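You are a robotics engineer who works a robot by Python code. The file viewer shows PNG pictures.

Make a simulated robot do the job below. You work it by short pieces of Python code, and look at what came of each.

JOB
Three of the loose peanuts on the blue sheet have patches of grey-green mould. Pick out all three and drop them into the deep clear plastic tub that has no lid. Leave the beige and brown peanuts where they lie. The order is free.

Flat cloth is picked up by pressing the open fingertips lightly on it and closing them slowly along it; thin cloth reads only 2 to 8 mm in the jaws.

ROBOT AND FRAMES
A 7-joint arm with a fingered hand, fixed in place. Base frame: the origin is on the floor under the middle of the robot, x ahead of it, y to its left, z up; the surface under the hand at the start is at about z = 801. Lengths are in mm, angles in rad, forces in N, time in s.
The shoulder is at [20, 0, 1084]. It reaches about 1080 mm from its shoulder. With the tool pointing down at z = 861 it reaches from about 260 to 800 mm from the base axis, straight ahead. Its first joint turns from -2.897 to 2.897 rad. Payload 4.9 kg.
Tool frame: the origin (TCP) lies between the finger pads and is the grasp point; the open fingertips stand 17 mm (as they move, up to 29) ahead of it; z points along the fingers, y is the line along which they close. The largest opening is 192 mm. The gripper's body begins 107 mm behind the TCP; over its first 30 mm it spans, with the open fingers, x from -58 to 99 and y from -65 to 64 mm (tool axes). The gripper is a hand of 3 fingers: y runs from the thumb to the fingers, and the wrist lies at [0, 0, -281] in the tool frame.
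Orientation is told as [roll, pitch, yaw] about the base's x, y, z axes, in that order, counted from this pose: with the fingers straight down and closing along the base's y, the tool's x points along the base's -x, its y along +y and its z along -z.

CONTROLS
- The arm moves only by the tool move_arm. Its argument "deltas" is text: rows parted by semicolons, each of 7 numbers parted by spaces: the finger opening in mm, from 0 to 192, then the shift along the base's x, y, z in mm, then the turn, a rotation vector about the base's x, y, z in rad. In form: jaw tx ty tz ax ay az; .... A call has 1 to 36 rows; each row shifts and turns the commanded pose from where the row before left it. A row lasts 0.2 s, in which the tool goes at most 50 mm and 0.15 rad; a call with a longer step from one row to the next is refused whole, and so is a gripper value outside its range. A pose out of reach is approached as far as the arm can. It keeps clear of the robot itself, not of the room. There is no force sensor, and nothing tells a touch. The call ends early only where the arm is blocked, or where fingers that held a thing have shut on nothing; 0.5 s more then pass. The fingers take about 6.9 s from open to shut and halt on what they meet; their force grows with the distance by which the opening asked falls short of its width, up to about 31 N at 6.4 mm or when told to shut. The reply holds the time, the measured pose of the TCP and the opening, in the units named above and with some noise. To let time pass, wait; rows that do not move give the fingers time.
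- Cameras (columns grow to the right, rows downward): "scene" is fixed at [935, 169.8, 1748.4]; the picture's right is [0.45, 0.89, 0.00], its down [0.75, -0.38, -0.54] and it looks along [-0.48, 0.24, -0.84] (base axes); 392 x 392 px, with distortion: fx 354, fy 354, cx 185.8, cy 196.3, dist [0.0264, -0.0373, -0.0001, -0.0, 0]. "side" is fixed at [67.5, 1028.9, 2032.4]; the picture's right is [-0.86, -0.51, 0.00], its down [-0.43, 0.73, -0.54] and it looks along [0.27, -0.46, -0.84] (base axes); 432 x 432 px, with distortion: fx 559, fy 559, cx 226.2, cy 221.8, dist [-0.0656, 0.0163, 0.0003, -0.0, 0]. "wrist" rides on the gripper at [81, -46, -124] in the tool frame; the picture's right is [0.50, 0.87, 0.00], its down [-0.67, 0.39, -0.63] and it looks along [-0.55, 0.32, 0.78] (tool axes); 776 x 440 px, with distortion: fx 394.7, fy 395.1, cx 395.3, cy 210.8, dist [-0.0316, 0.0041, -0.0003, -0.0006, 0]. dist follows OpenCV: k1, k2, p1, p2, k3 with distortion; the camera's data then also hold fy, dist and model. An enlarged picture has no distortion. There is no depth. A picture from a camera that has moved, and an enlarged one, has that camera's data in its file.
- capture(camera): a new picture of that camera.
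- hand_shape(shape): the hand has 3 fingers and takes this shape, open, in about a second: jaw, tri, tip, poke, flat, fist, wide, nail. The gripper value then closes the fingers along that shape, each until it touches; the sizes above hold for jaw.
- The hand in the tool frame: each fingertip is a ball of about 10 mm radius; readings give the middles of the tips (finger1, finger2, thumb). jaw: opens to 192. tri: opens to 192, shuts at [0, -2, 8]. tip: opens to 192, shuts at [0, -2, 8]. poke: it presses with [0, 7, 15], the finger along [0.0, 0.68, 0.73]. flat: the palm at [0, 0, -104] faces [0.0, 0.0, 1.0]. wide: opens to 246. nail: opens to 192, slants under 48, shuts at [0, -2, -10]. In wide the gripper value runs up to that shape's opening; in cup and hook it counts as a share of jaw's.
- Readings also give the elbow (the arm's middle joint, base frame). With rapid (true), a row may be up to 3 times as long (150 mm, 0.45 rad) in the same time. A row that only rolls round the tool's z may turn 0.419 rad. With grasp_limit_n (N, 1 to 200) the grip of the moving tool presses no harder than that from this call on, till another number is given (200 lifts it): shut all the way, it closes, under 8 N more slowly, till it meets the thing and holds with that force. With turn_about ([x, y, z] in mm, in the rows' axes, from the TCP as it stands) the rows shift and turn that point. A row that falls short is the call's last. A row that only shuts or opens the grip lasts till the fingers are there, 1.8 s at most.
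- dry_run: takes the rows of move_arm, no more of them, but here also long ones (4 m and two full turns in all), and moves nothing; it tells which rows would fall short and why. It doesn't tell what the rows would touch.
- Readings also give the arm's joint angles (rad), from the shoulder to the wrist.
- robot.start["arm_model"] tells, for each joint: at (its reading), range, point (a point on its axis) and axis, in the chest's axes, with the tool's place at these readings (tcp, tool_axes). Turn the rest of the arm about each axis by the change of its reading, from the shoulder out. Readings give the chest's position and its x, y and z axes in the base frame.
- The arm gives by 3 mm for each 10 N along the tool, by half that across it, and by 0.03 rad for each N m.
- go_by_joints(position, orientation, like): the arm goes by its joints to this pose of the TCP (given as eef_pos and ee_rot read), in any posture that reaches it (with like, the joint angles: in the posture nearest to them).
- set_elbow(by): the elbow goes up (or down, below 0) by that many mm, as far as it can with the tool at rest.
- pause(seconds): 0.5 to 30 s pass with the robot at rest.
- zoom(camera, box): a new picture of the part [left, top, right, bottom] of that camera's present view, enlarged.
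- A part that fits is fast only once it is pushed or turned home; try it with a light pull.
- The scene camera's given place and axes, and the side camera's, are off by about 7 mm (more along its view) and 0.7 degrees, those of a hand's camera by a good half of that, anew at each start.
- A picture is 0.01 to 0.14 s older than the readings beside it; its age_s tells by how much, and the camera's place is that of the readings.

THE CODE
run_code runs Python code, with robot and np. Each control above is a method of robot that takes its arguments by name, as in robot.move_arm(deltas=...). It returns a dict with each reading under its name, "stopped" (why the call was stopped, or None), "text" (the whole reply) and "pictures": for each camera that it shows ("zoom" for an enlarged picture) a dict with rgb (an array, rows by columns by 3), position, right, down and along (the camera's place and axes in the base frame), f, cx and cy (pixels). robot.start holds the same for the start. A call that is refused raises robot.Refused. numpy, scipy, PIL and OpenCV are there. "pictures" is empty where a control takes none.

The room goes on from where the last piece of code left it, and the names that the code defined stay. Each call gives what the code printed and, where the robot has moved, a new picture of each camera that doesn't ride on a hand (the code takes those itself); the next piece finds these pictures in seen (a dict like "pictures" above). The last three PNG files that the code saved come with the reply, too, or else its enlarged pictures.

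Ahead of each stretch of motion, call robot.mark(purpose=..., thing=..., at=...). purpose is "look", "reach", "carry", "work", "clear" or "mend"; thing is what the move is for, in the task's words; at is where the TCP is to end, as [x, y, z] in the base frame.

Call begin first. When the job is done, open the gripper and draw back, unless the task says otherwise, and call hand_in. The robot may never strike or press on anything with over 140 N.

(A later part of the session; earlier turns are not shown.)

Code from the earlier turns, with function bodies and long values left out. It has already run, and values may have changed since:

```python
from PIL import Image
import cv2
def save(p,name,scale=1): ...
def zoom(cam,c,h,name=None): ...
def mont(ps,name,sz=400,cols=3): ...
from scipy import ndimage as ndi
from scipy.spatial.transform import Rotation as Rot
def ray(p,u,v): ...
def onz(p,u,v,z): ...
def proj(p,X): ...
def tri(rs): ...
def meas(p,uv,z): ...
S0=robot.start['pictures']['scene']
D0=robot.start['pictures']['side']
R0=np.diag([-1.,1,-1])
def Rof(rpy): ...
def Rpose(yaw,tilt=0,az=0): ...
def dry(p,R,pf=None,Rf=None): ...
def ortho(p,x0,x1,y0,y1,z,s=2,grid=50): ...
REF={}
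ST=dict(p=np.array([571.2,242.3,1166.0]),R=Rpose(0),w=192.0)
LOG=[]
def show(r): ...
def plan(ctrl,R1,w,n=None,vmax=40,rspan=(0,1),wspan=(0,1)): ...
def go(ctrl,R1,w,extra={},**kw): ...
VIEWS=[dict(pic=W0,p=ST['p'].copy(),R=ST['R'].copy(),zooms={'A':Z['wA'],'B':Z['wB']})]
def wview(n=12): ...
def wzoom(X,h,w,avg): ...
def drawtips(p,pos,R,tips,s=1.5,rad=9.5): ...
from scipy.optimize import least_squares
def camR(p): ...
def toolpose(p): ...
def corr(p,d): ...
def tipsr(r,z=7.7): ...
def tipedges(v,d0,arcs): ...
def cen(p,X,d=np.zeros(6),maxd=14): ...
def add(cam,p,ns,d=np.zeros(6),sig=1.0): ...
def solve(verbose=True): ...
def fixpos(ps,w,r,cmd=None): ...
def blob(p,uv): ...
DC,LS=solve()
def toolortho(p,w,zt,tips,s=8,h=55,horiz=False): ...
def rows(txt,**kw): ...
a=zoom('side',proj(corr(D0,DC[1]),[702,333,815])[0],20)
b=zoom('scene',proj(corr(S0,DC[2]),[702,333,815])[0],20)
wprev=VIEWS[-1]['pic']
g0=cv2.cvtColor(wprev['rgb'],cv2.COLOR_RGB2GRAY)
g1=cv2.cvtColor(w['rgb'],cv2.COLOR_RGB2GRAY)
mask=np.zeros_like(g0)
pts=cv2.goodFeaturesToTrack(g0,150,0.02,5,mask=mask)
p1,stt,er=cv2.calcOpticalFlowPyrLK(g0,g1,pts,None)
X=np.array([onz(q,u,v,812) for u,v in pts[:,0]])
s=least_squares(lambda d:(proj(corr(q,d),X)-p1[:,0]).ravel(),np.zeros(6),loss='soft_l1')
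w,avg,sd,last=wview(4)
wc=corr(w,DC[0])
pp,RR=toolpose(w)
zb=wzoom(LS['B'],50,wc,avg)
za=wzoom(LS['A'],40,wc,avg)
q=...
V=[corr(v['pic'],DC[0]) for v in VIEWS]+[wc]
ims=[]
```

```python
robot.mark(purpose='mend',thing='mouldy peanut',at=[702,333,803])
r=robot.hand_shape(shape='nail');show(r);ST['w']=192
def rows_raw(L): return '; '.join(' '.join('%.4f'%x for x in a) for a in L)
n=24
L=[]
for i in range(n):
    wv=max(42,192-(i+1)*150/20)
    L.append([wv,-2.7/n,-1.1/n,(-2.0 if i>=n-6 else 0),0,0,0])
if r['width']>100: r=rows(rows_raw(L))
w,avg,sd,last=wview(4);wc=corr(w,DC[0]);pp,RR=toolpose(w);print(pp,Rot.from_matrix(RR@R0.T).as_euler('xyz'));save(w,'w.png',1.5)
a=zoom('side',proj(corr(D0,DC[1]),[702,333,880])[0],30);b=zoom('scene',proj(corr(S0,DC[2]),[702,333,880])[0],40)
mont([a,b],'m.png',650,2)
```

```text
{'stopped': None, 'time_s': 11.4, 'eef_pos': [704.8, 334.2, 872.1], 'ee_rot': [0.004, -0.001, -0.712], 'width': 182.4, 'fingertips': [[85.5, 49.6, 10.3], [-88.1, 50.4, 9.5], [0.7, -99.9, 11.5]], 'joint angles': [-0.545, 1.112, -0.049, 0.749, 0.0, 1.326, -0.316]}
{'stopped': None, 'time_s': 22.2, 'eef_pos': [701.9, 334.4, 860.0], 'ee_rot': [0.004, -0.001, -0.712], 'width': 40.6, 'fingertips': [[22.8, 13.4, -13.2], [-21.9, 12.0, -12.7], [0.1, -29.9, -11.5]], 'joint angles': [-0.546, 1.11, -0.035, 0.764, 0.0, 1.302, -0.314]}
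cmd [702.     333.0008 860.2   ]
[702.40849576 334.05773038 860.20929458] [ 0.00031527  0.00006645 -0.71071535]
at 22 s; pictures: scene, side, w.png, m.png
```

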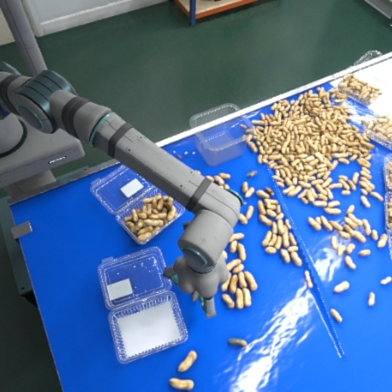

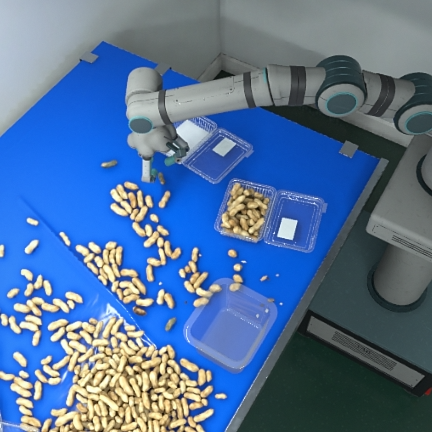

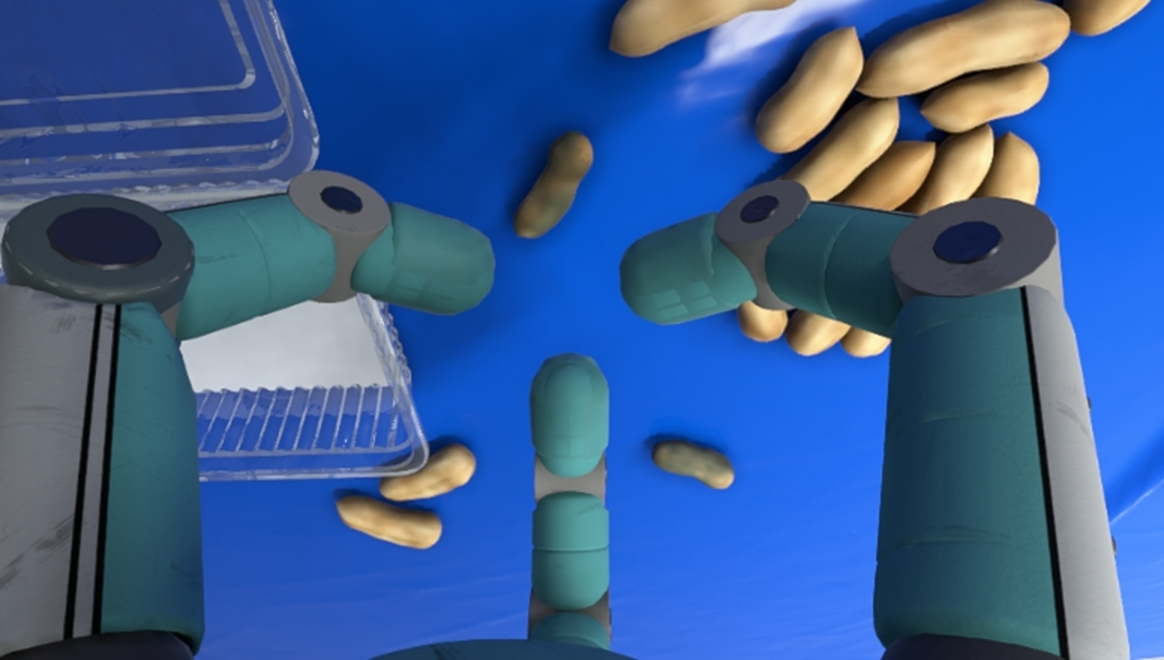

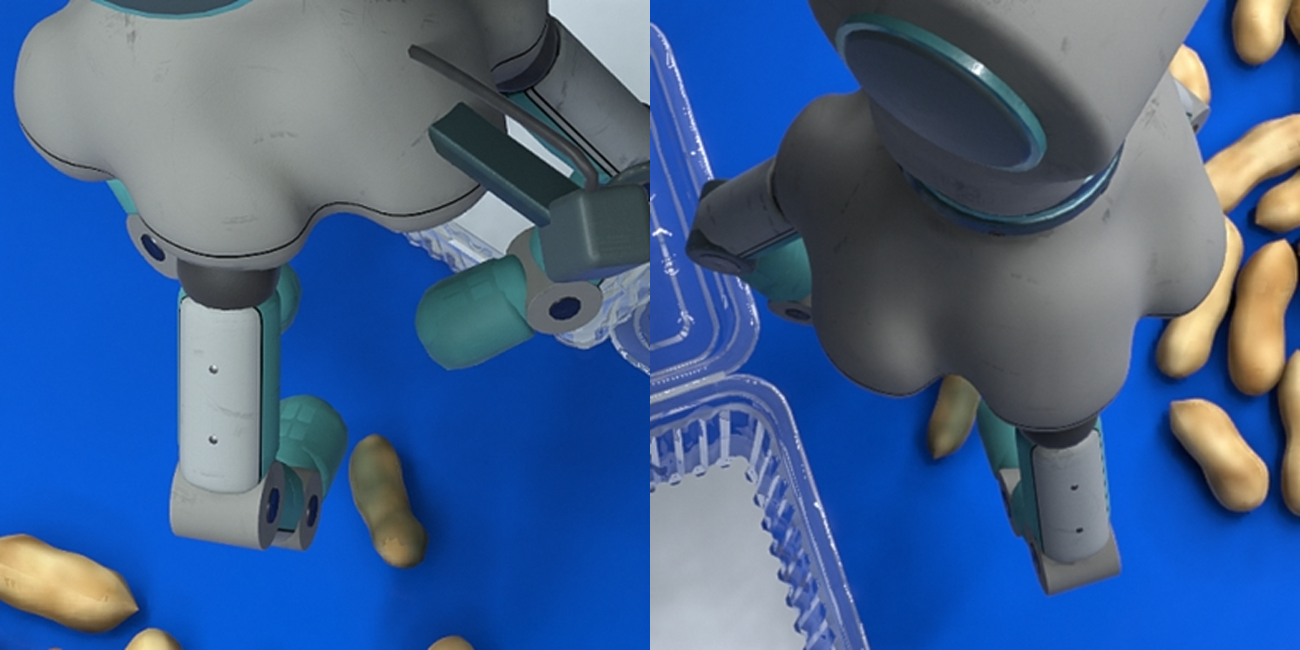

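```python
def toolray(p,wref,u,v):
    pp,RR=toolpose(wref);o,d=ray(corr(p,DC[0]),u,v);return RR.T@(o-pp),RR.T@d
def onfinger(p,wref,u,v,which,off):
    e={'t':np.array([0,-1.,0]),'f1':np.array([.866,.5,0])}[which];nrm={'t':np.array([1.,0,0]),'f1':np.array([.5,-.866,0])}[which]
    o,d=toolray(p,wref,u,v);X=o+d*(off-o@nrm)/(d@nrm);return np.round([X@e,X[2]],1)
print('nail thumb',onfinger(w,w,341/1.5,200/1.5,'t',11),onfinger(w,w,104/1.5,236/1.5,'t',13))
print('nail f1',onfinger(w,w,758/1.5,208/1.5,'f1',11),onfinger(w,w,967/1.5,241/1.5,'f1',13))
v=VIEWS[2]['pic']
print('jaw thumb',onfinger(v,v,396/1.5,215/1.5,'t',11),onfinger(v,v,186/1.5,249/1.5,'t',13))
print('jaw f1',onfinger(v,v,754/1.5,189/1.5,'f1',11),onfinger(v,v,903/1.5,256/1.5,'f1',13))
zt=dict(zoom('wrist',(380,185),100));zt.update(avg)
def profile(z,wref,which,s=9,r0=5,r1=75,z0=-45,z1=22):
    e={'t':np.array([0,-1.,0]),'f1':np.array([.866,.5,0])}[which];pp,RR=toolpose(wref)
    rr,zz=np.meshgrid(np.arange(r0,r1,1/s),np.arange(z0,z1,1/s))
    X=pp+(rr.ravel()[:,None]*e+zz.ravel()[:,None]*np.array([0,0,1.]))@RR.T
    uv=proj(corr(z,DC[0]),X).astype(np.float32)
    im=cv2.remap(np.asarray(z['rgb']).astype(np.uint8),uv[:,0].reshape(rr.shape),uv[:,1].reshape(rr.shape),cv2.INTER_CUBIC)
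    for g in range(10,r1,10): cv2.line(im,((g-r0)*s,0),((g-r0)*s,999),(255,255,0));cv2.putText(im,str(g),((g-r0)*s,12),0,.4,(255,255,255))
    for g in range(-40,z1,10): cv2.line(im,(0,(g-z0)*s),(999,(g-z0)*s),(255,255,0));cv2.putText(im,str(g),(0,(g-z0)*s),0,.4,(255,255,255))
    return im
Image.fromarray(np.hstack([profile(zt,w,'t'),profile(zt,w,'f1')])).save('o.png')
Image.fromarray(drawtips(corr(zt,DC[0]),pp,RR,r['fingertips'],1.6,10)).save('m.png')
zb=wzoom([698,329,808],50,wc,avg);q=corr(zb,DC[0]);print(meas(q,proj(q,[698,329,808])[0],807.8))
```

```text
nail thumb [ 55.6 -20.1] [ 77.7 -54.2]
nail f1 [ 51.  -19.2] [ 74.6 -53.2]
jaw thumb [ 45.4 -16.9] [ 68.9 -50.6]
jaw f1 [ 51.8 -11.9] [ 66.7 -51. ]
{'c': array([697.6, 328.6]), 'ang': np.float64(139.9), 'L': np.float64(42.1), 'W': np.float64(14.9), 'uv': (np.float64(387.65592199904097), np.float64(216.35489370770952))}
at 22 s; pictures: o.png, m.png
```

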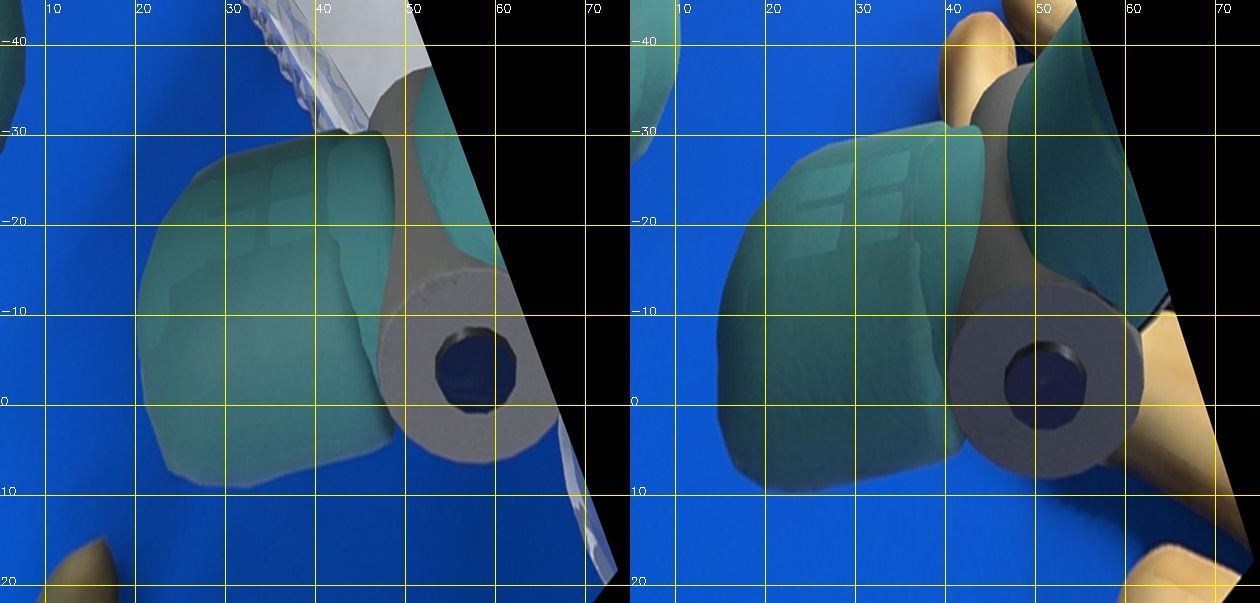

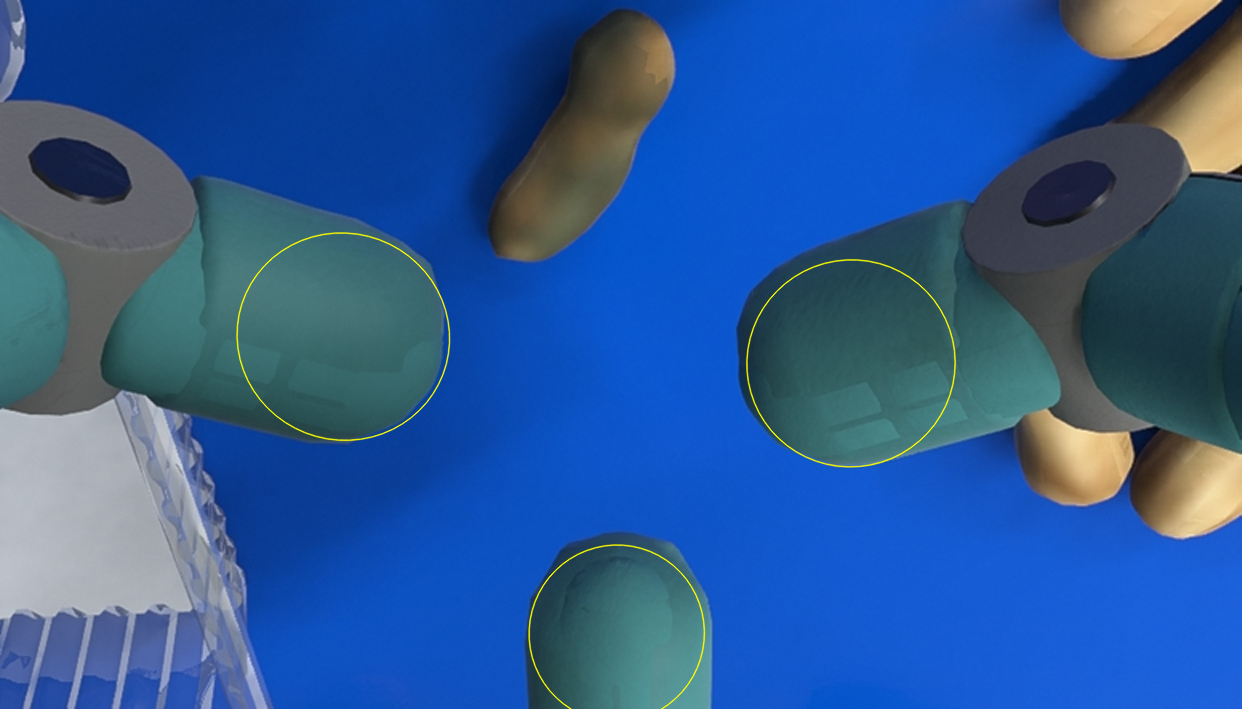

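```python
def nutmask(im):
    im=im.astype(int)
    return ((im[...,2]-im[...,0])<18)&(im[...,0]>0.6*im[...,2])&(im[...,0]>0.7*im[...,1])&((im[...,0]>im[...,2]+25)|(im[...,2]<125))&(im.sum(2)>30)
def nutpts(p,box,z,s=3):
    im=ortho(p,*box,z,s,0);m=ndi.binary_opening(nutmask(im),iterations=3);dt=ndi.distance_transform_edt(m)/s
    vs,us=np.nonzero((dt>3.5)&(dt>=ndi.maximum_filter(dt,3)-0.2))
    return np.stack([box[0]+us/s,box[3]-vs/s,np.full(len(us),z),dt[vs,us]*.95],1)[::3]
NP=nutpts(corr(REF['s1'][3],DC[2]),(600,900,295,470),809.5)
NP=NP[(np.hypot(NP[:,0]-701,NP[:,1]-331)>28)&(np.hypot(NP[:,0]-851,NP[:,1]-363)>30)]
BP=nutpts(q,(672,724,305,352),807.8)
def poly(ps,z):
    ps=np.array(ps,float);return np.vstack([np.c_[np.linspace(a,b,20),np.full(20,z),np.zeros(20)] for a,b in zip(ps[:-1],ps[1:])])
RIM=poly([(600,284),(650,278),(662,272),(668,260),(673,270),(685,275),(770,263),(783,255),(787,240),(775,140)],835)
def seg(P,a,b):
    t=np.clip((P[:,:3]-a)@(b-a)/((b-a)@(b-a)),0,1);return (np.linalg.norm(P[:,:3]-a-t[:,None]*(b-a),axis=1)-P[:,3]).min()
EF=[np.array([.866,.5,0]),np.array([-.866,.5,0]),np.array([0,-1.,0])]
def links(pos,R,dr=0):
    out=[]
    for i,e in enumerate(EF):
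        ch=[(26+dr,-13),(51+dr,-19.2),(74.6+dr*.6,-53.2),(45,-104)] if i<2 else [(30+dr,-11.5),(55.6+dr,-20.1),(77.7+dr*.6,-54.2),(45,-104)]
        P=[pos+R@(e*a+np.array([0,0,b])) for a,b in ch]
        out.append([(P[0],P[1],10.5),(P[1],P[2],12.5),(P[2],P[3],15)])
    return out
def clear(P,pos,R,dr=0): return np.round([min(seg(P,a,b)-rad for a,b,rad in f) for f in links(np.array(pos,float),R,dr)],1)
Bc=np.array([697.6,328.6,803])
for yaw in (-41,-50,-55,-60,-65,-70):
    for off in (5,7,9):
        R=Rpose(yaw);pos=Bc+R@[0,off,0];print(yaw,off,pos.round(1),'rim',clear(RIM,pos,R),'nuts',clear(NP,pos,R),'B',clear(BP,pos,R))
im=ortho(corr(REF['s1'][3],DC[2]),600,900,200,420,835,3.5,20)
for x,y,_,_ in RIM: cv2.circle(im,(int((x-600)*3.5),int((420-y)*3.5)),1,(255,0,0),-1)
Image.fromarray(im).save('o.png')
```

```text
-41 5 [700.9 332.4 803. ] rim [74.  43.4 -4. ] nuts [ 6.6 49.6 43. ] B [6.  5.4 9.9]
-41 7 [702.2 333.9 803. ] rim [75.5 45.1 -2.3] nuts [ 5.1 47.8 42.3] B [7.6 7.1 8. ]
-41 9 [703.5 335.4 803. ] rim [77.2 46.8 -0.7] nuts [ 3.7 46.1 41.6] B [9.3 8.8 6.1]
-50 5 [701.4 331.8 803. ] rim [74.9 33.  -0.4] nuts [ 5.1 54.1 39.3] B [7.6 3.4 9.3]
-50 7 [703.  333.1 803. ] rim [76.4 34.4  0.9] nuts [ 4.3 52.5 38.9] B [9.3 5.  7.6]
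-50 9 [704.5 334.4 803. ] rim [77.8 35.7  2.3] nuts [ 3.7 50.9 38.4] B [11.   6.8  5.9]
-55 5 [701.7 331.5 803. ] rim [75.2 27.2  3.1] nuts [ 6.  56.6 37.2] B [8.5 2.3 8.4]
-55 7 [703.3 332.6 803. ] rim [76.5 28.4  4.4] nuts [ 5.7 55.1 36.9] B [10.2  4.   6.7]
-55 9 [705.  333.8 803. ] rim [77.9 29.6  5.6] nuts [ 5.5 53.6 36.6] B [12.   5.7  5. ]
-60 5 [701.9 331.1 803. ] rim [75.3 21.8  7.1] nuts [ 8.  59.1 35.1] B [9.5 1.5 7.4]
-60 7 [703.7 332.1 803. ] rim [76.5 22.8  8.1] nuts [ 7.1 57.7 34.9] B [11.1  3.   5.7]
-60 9 [705.4 333.1 803. ] rim [77.7 23.8  9.3] nuts [ 5.4 56.4 34.8] B [12.8  4.7  4.1]
-65 5 [702.1 330.7 803. ] rim [75.2 16.5 11.3] nuts [ 6.4 61.6 32.9] B [10.3  0.7  6.5]
-65 7 [703.9 331.6 803. ] rim [76.2 17.6 12.3] nuts [ 4.8 60.3 32.9] B [12.   2.2  4.8]
-65 9 [705.8 332.4 803. ] rim [77.3 18.6 13.3] nuts [ 3.4 59.1 33. ] B [13.6  3.8  3.2]
-70 5 [702.3 330.3 803. ] rim [74.8 11.5 15.9] nuts [ 4.9 64.  30.7] B [11.1  0.1  5.5]
-70 7 [704.2 331.  803. ] rim [75.7 12.3 16.8] nuts [ 3.7 62.9 30.8] B [12.8  1.5  3.8]
-70 9 [706.1 331.7 803. ] rim [76.6 13.2 17.6] nuts [ 2.6 61.8 30.9] B [14.5  3.1  2.2]
at 22 s; pictures: o.png
```

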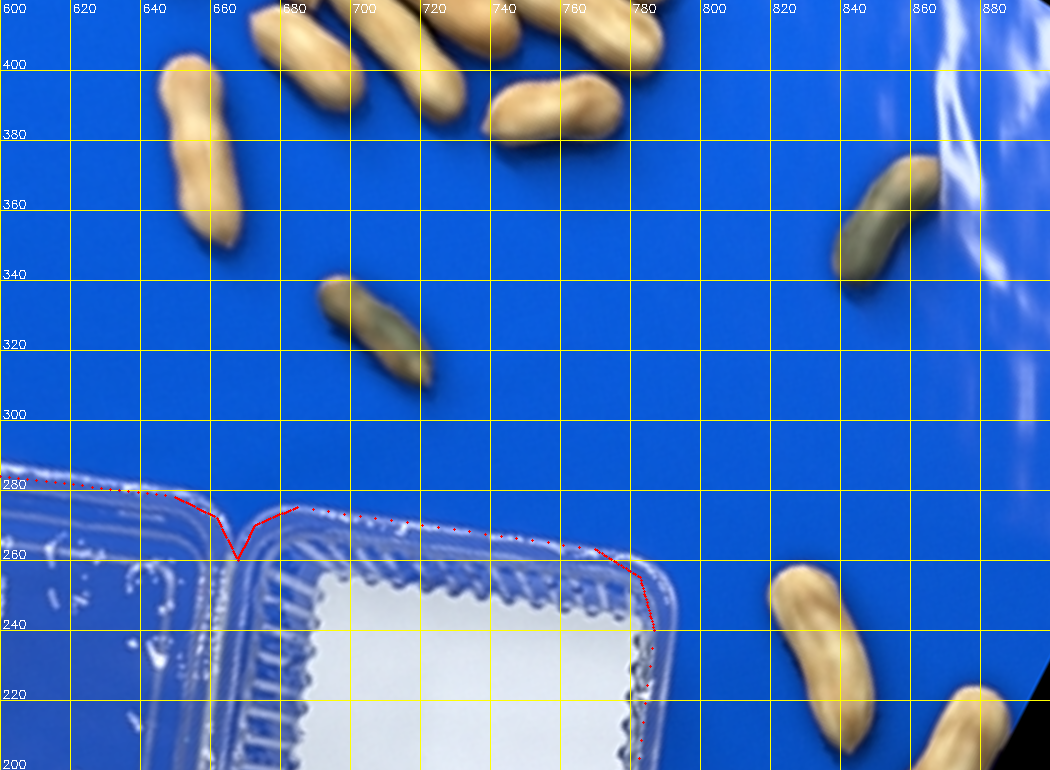

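```python
ST['p']=np.array([702.2,333.9,860.1])
robot.mark(purpose='reach',thing='mouldy peanut',at=[704,332,799])
r=go([[704.2,331.6,835],[704.2,331.6,798.8]],Rpose(-56),42,n=7,rspan=(0,0.6))
def look(name='w.png'):
    global w,avg,wc,pp,RR
    w,avg,sd,last=wview(4);wc=corr(w,DC[0]);pp,RR=toolpose(w);print('tool by camera',pp.round(1),Rot.from_matrix(RR@R0.T).as_euler('xyz').round(4))
    if name: save(w,name,1.5)
def tipzoom(name='m.png'):
    zt=dict(zoom('wrist',(380,190),90));zt.update(avg);save(zt,name,1.5);return zt
look();zt=tipzoom()
a=zoom('side',proj(corr(D0,DC[1]),[702,333,815])[0],24);save(a,'o.png',2)
```

```text
{'stopped': None, 'time_s': 23.9, 'eef_pos': [704.4, 331.6, 800.8], 'ee_rot': [-0.001, 0.0, -0.981], 'width': 40.3, 'fingertips': [[26.1, 14.8, -10.0], [-27.2, 14.7, -9.5], [-0.1, -30.0, -10.0]], 'joint angles': [-0.541, 1.166, 0.0, 0.757, 0.0, 1.218, -0.049]}
cmd [704.2 331.6 798.8]
tool by camera [703.4 331.3 798.6] [ 0.0012 -0.0023 -0.9792]
at 24 s; pictures: scene, side, w.png, m.png, o.png
```

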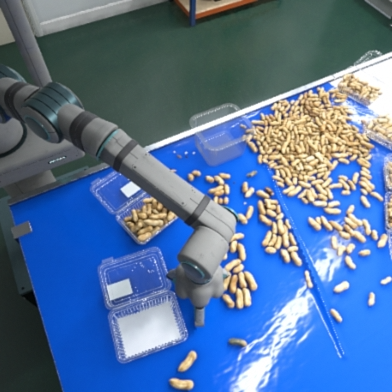

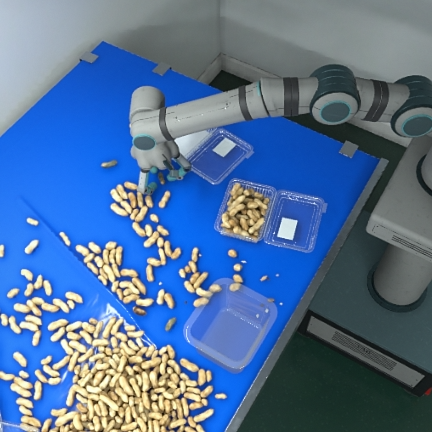

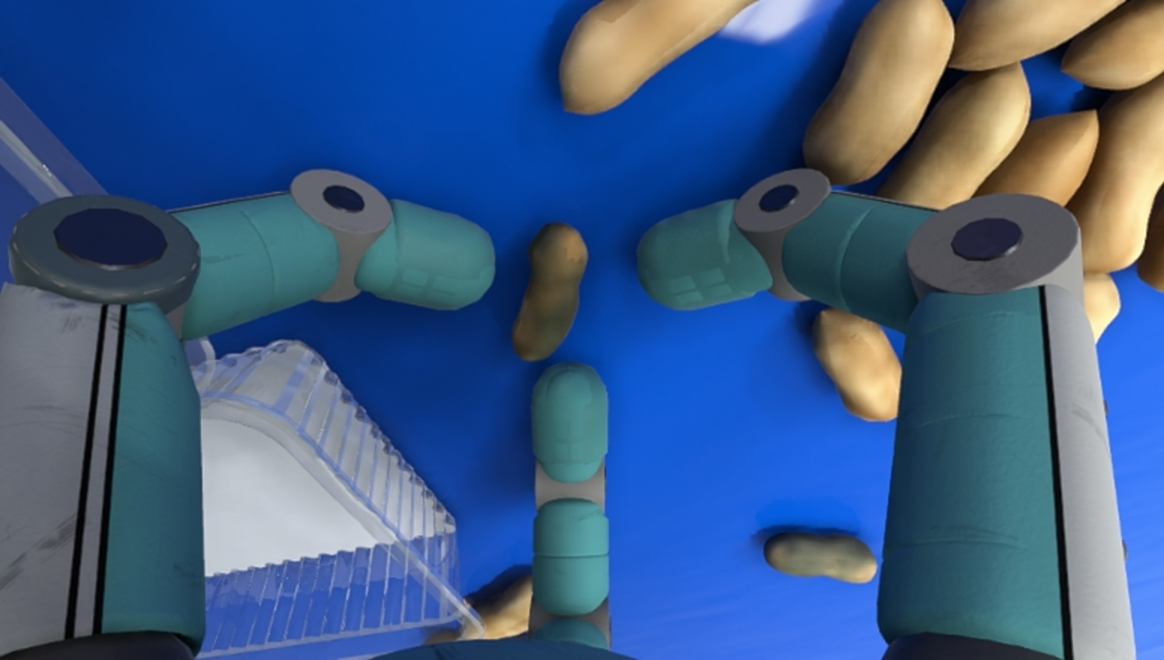

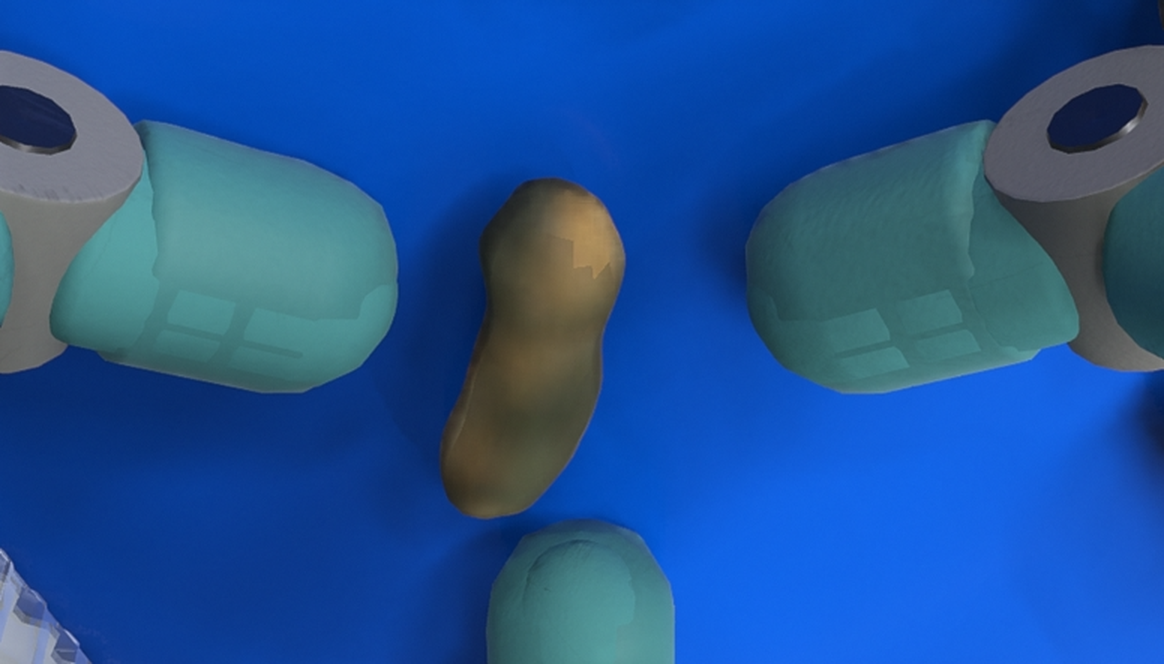

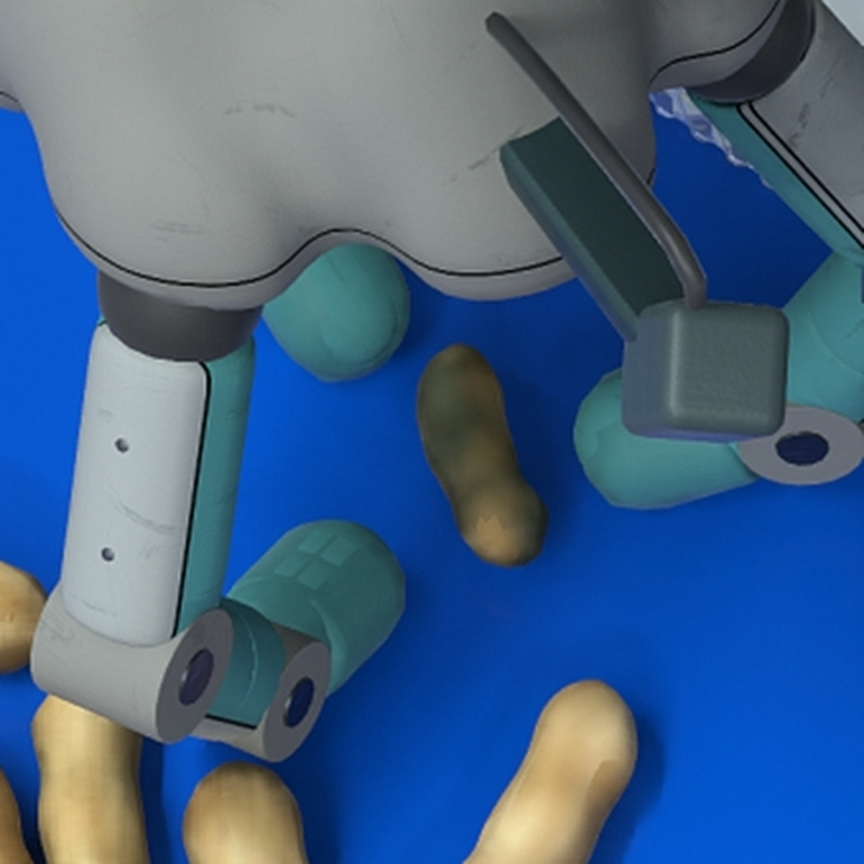

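```python
AM=robot.start['arm_model']
def fk(qs):
    p=np.array(AM['tcp'],float);R=np.array(AM['tool_axes']).T
    for i in range(6,-1,-1):
        Q=Rot.from_rotvec(np.array(AM['axis'][i])*(qs[i]-AM['at'][i])).as_matrix();c=np.array(AM['point'][i]);p=c+Q@(p-c);R=Q@R
    return p+[0,0,1084],R
for x in [robot.start]+LOG: print(x['eef_pos'],fk(x['joint angles'])[0].round(1))
w_a,zt_a=w,zt
r=rows('42 0 0 -2 0 0 0')
look();zt=tipzoom();print(fk(r['joint angles'])[0])
for z in (zt_a,zt):
    qq=corr(zt_a,DC[0]);qq['rgb']=z['rgb'];print(meas(qq,(360,230),807.8))
```

```text
[571.2, 242.7, 1165.4] [ 571.1  241.8 1166.4]
[700.2, 331.1, 889.8] [700.7 331.2 890.8]
[704.4, 335.8, 820.9] [703.8 334.8 821.3]
[704.7, 335.7, 820.8] [704.  335.5 821.2]
[704.9, 334.3, 871.8] [704.1 335.  873.5]
[701.9, 334.4, 860.0] [702.2 334.7 861.4]
[704.4, 331.6, 800.8] [704.3 331.6 801.1]
{'stopped': None, 'time_s': 24.5, 'eef_pos': [705.0, 332.4, 800.0], 'ee_rot': [-0.001, -0.002, -0.981], 'width': 42.2, 'fingertips': [[26.1, 15.0, -10.4], [-27.7, 14.8, -11.1], [0.1, -30.5, -10.3]], 'joint angles': [-0.541, 1.168, -0.002, 0.756, -0.002, 1.216, -0.049]}
cmd [704.2 331.6 796.8]
tool by camera [704.6 332.3 798.9] [ 0.0002 -0.0015 -0.9792]
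[705.53721064 331.68692927 801.27837241]
{'c': array([695.5, 330.3]), 'ang': np.float64(140.1), 'L': np.float64(42.4), 'W': np.float64(14.3), 'uv': (np.float64(354.9599156118143), np.float64(231.9535309793471))}
{'c': array([695.4, 329.9]), 'ang': np.float64(140.0), 'L': np.float64(42.5), 'W': np.float64(14.3), 'uv': (np.float64(351.58385298824567), np.float64(232.29032614094146))}
at 24 s; pictures: scene, side, w.png, m.png
```

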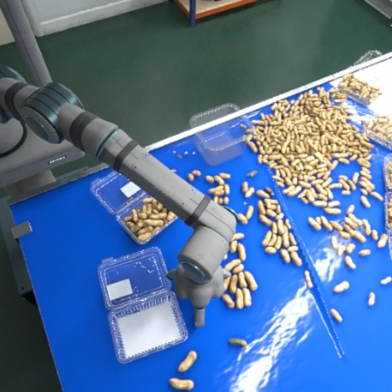

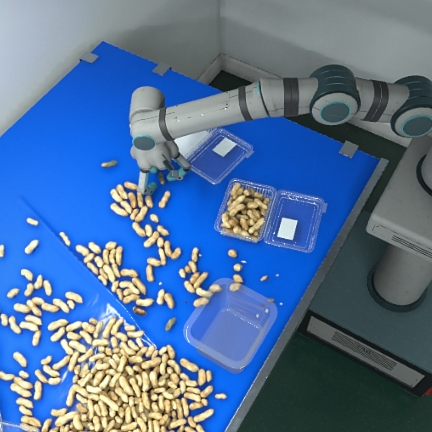

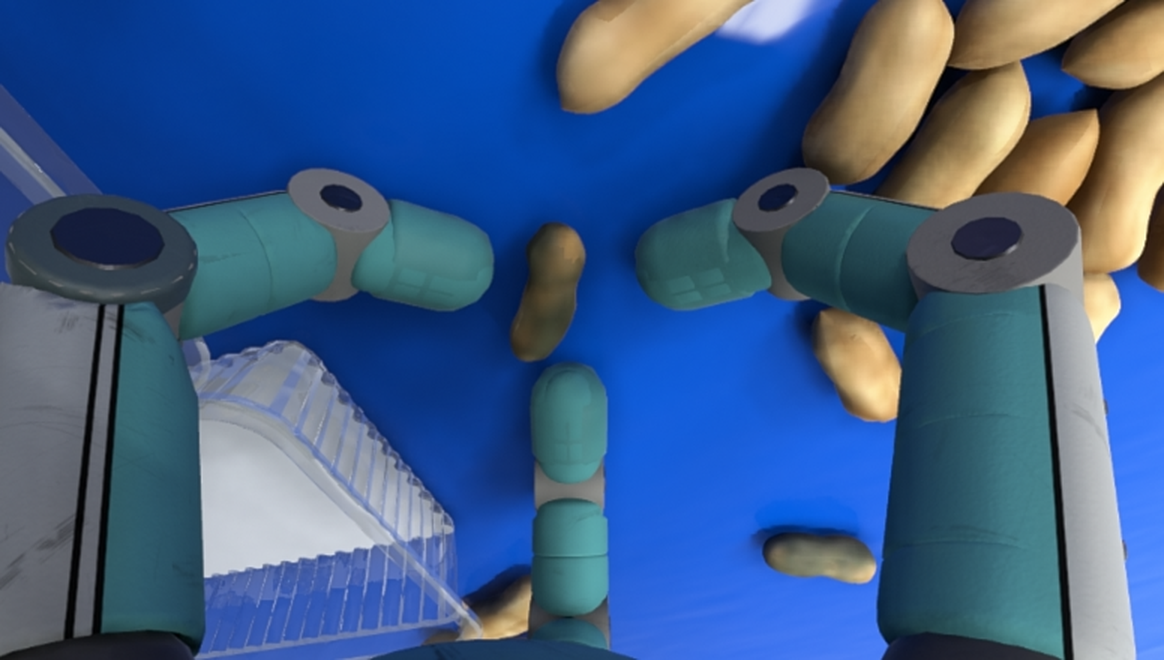

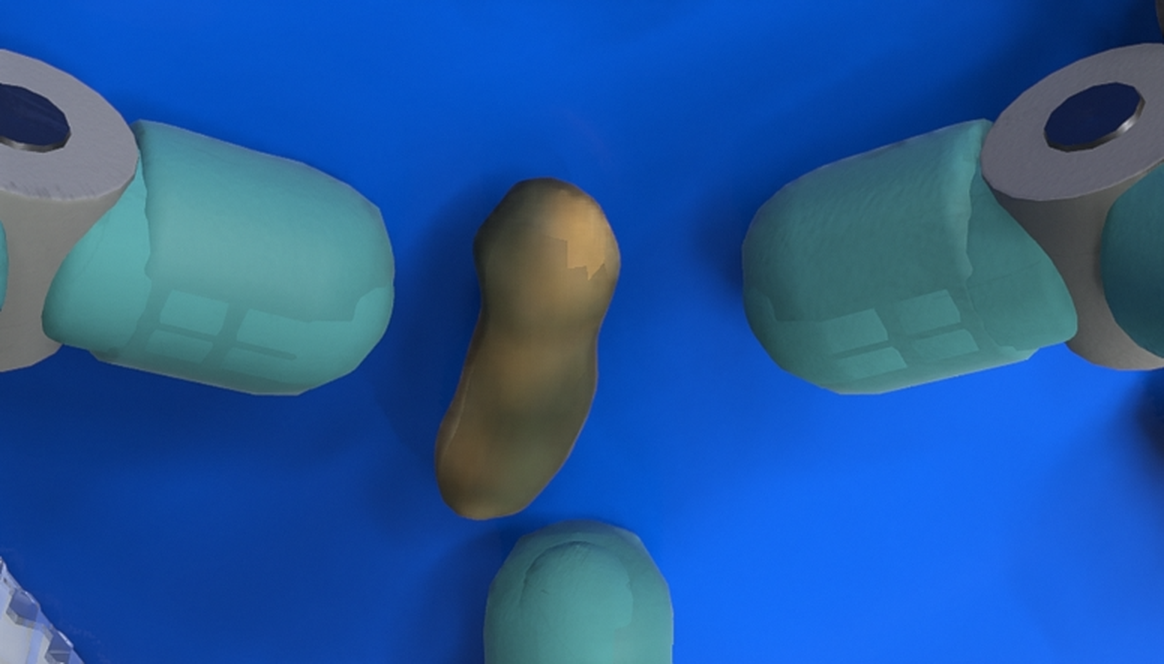

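```python
r=rows('0 0 0 1.8 0 0 0; 0 0 0 0 0 0 0',grasp_limit_n=5)
look();zt=tipzoom();print(fk(r['joint angles'])[0])
a=zoom('side',proj(corr(D0,DC[1]),[702,333,815])[0],24);save(a,'o.png',2)
```

```text
{'stopped': None, 'time_s': 25.4, 'eef_pos': [705.5, 332.7, 800.5], 'ee_rot': [0.001, 0.0, -0.981], 'width': 22.4, 'fingertips': [[17.0, 10.0, -8.8], [-18.7, 10.5, -10.6], [-0.2, -20.9, -9.8]], 'joint angles': [-0.541, 1.171, -0.003, 0.752, 0.0, 1.22, -0.049]}
cmd [704.2 331.6 798.6]
tool by camera [706.3 330.7 800.2] [ 0.0015 -0.0023 -0.981 ]
[705.16859312 332.08039657 801.10338456]
at 25 s; pictures: scene, side, w.png, m.png, o.png
```

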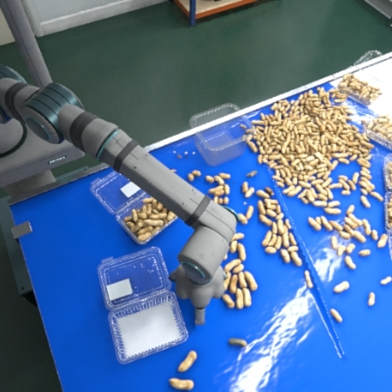

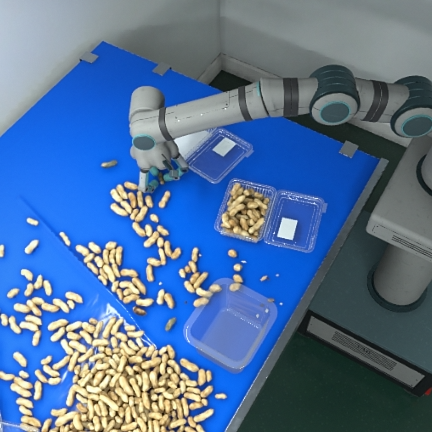

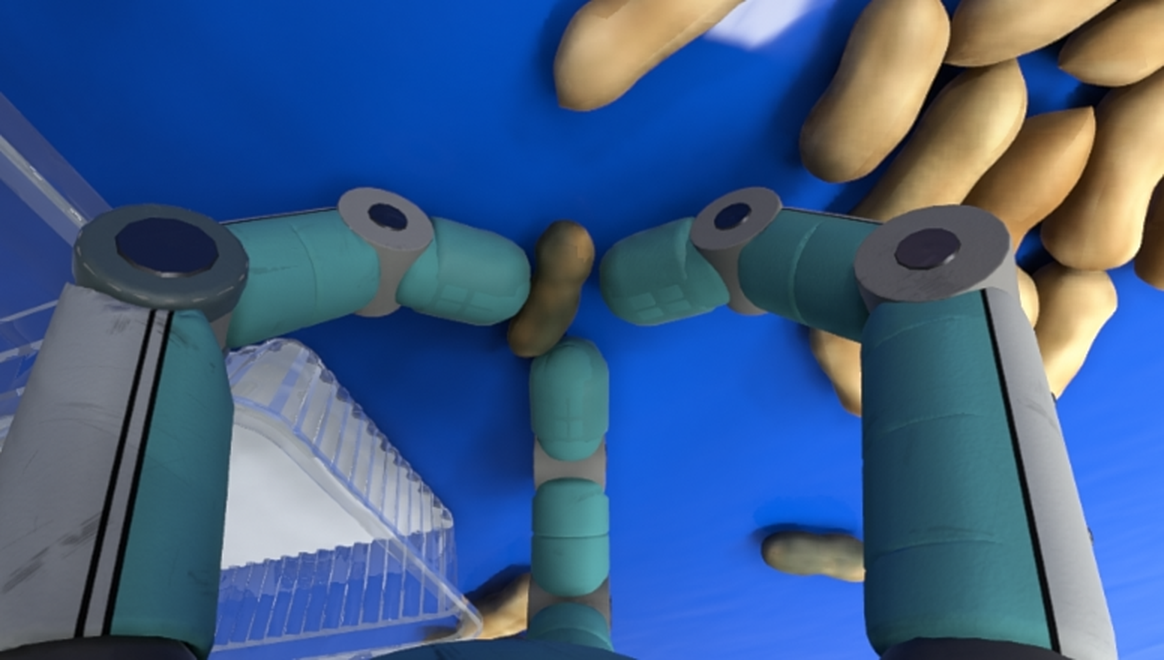

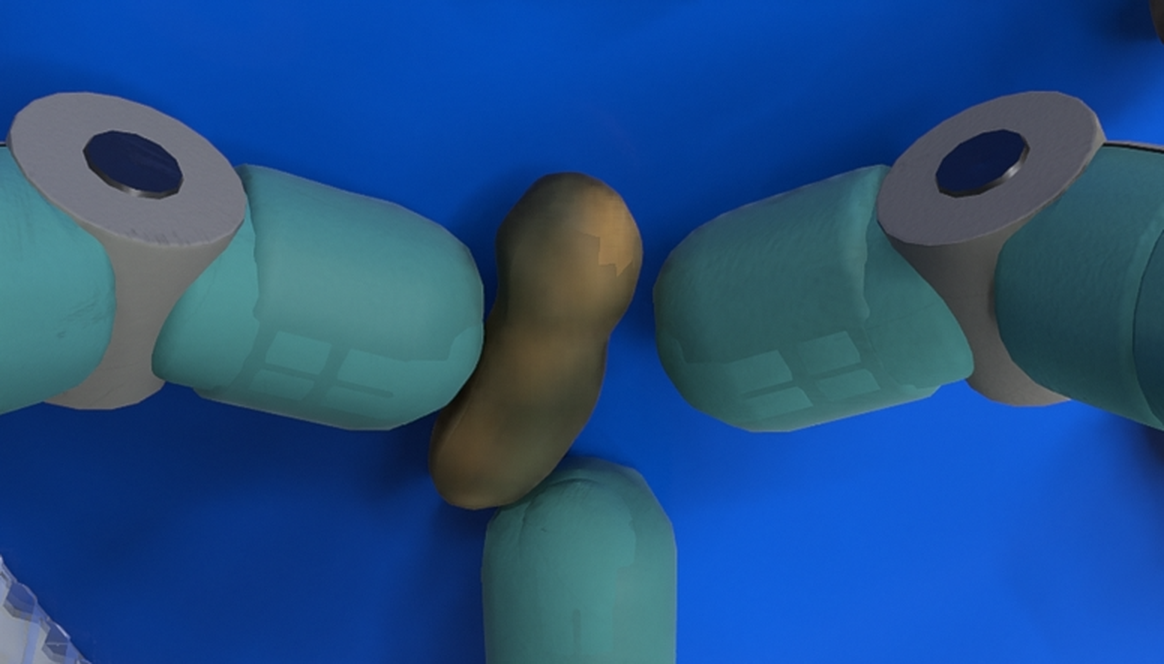

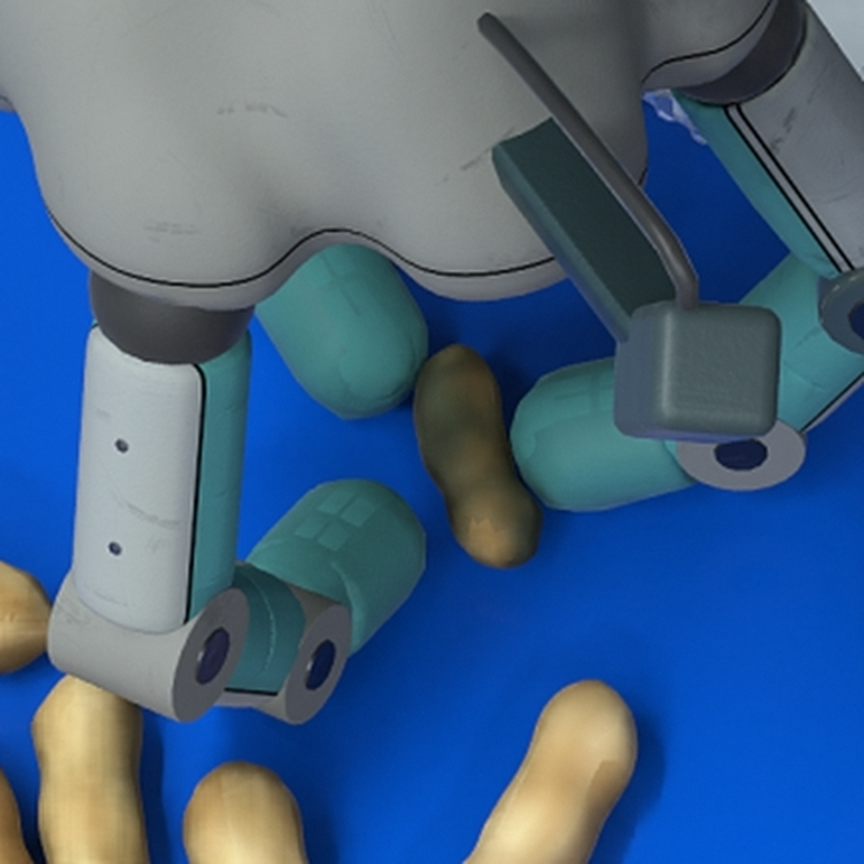

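```python
r=rows('0 0 0 1.0 0 0 0; 0 0 0 0 0 0 0; 0 0 0 0 0 0 0')
look();zt=tipzoom();print(fk(r['joint angles'])[0])
a=zoom('side',proj(corr(D0,DC[1]),[702,333,815])[0],24);save(a,'o.png',2)
```

```text
{'stopped': None, 'time_s': 26.2, 'eef_pos': [703.8, 333.3, 799.2], 'ee_rot': [-0.002, -0.001, -0.979], 'width': 16.7, 'fingertips': [[12.6, 8.3, -12.1], [-12.9, 8.8, -12.3], [0.0, -18.1, -11.6]], 'joint angles': [-0.543, 1.171, -0.002, 0.752, 0.0, 1.222, -0.049]}
cmd [704.2 331.6 799.6]
tool by camera [705.2 332.2 800.1] [-0.0023 -0.     -0.9797]
[703.71860136 332.97690957 800.51189344]
at 26 s; pictures: scene, side, w.png, m.png, o.png
```

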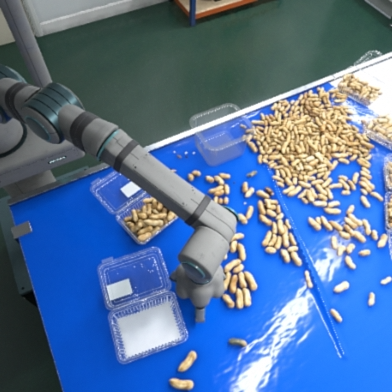

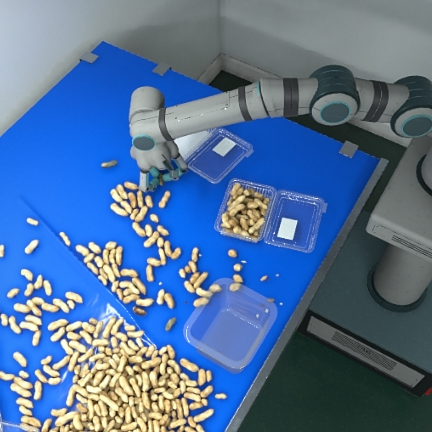

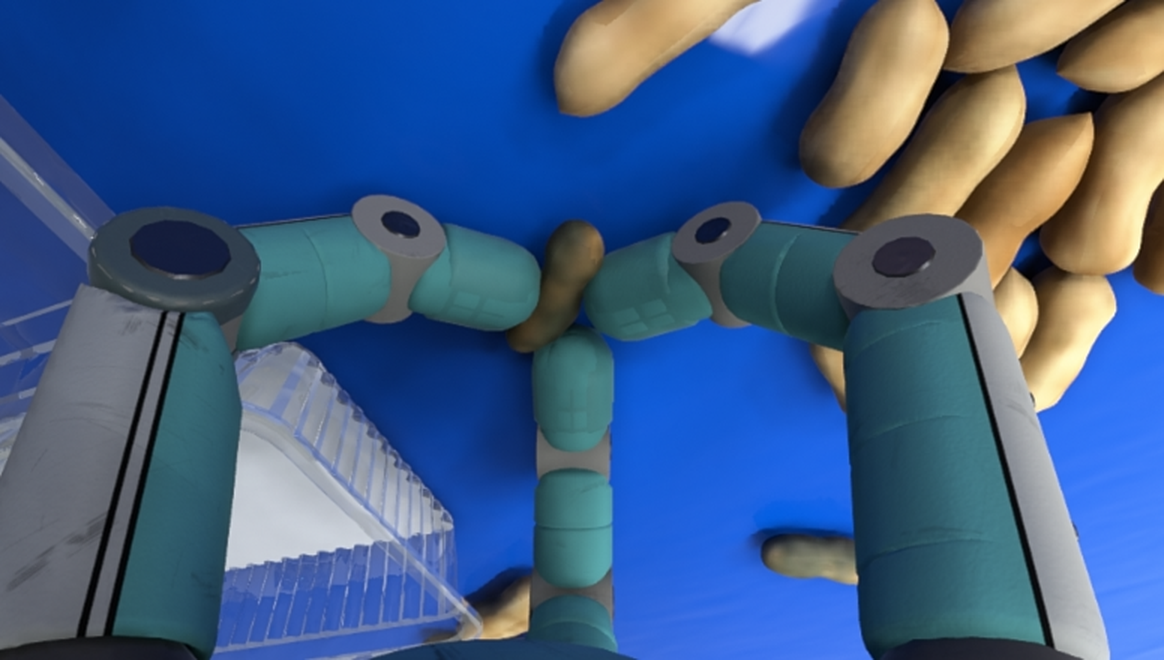

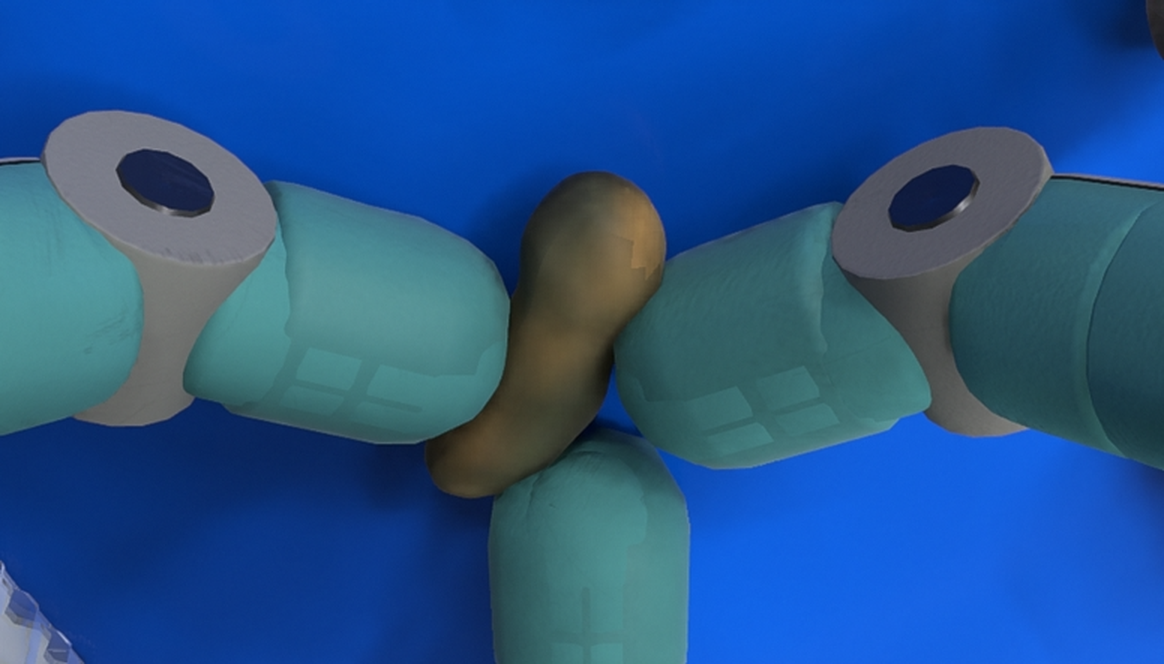

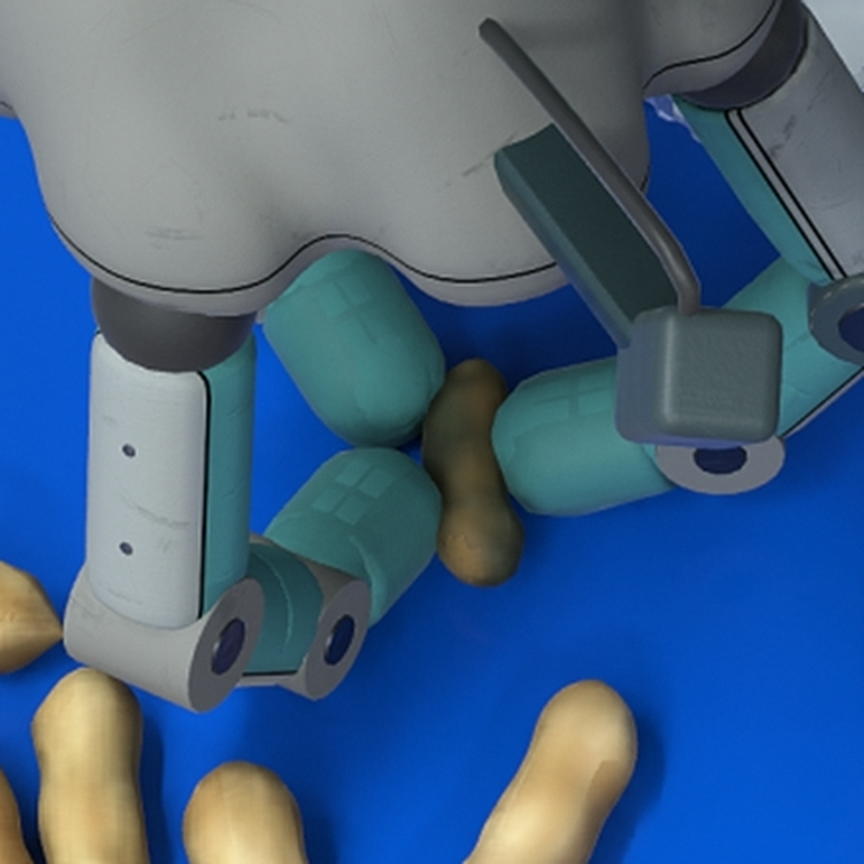

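```python
robot.mark(purpose='carry',thing='mouldy peanut',at=[300,630,935])
r=rows('; '.join(['0 0 0 8 0 0 0']*5))
look();zt=tipzoom();print(fk(r['joint angles'])[0])
a=zoom('side',proj(corr(D0,DC[1]),[702,333,845])[0],24);save(a,'o.png',2)
```

```text
{'stopped': None, 'time_s': 27.6, 'eef_pos': [703.1, 332.4, 839.4], 'ee_rot': [0.0, -0.001, -0.979], 'width': 16.5, 'fingertips': [[12.6, 8.3, -12.1], [-13.2, 7.7, -10.8], [0.8, -17.9, -12.1]], 'joint angles': [-0.541, 1.122, -0.016, 0.763, 0.0, 1.271, -0.049]}
cmd [704.2 331.6 839.6]
tool by camera [704.3 331.3 839. ] [ 0.0009 -0.0014 -0.9799]
[704.12463211 331.45361046 841.39714828]
at 28 s; pictures: scene, side, w.png, m.png, o.png
```

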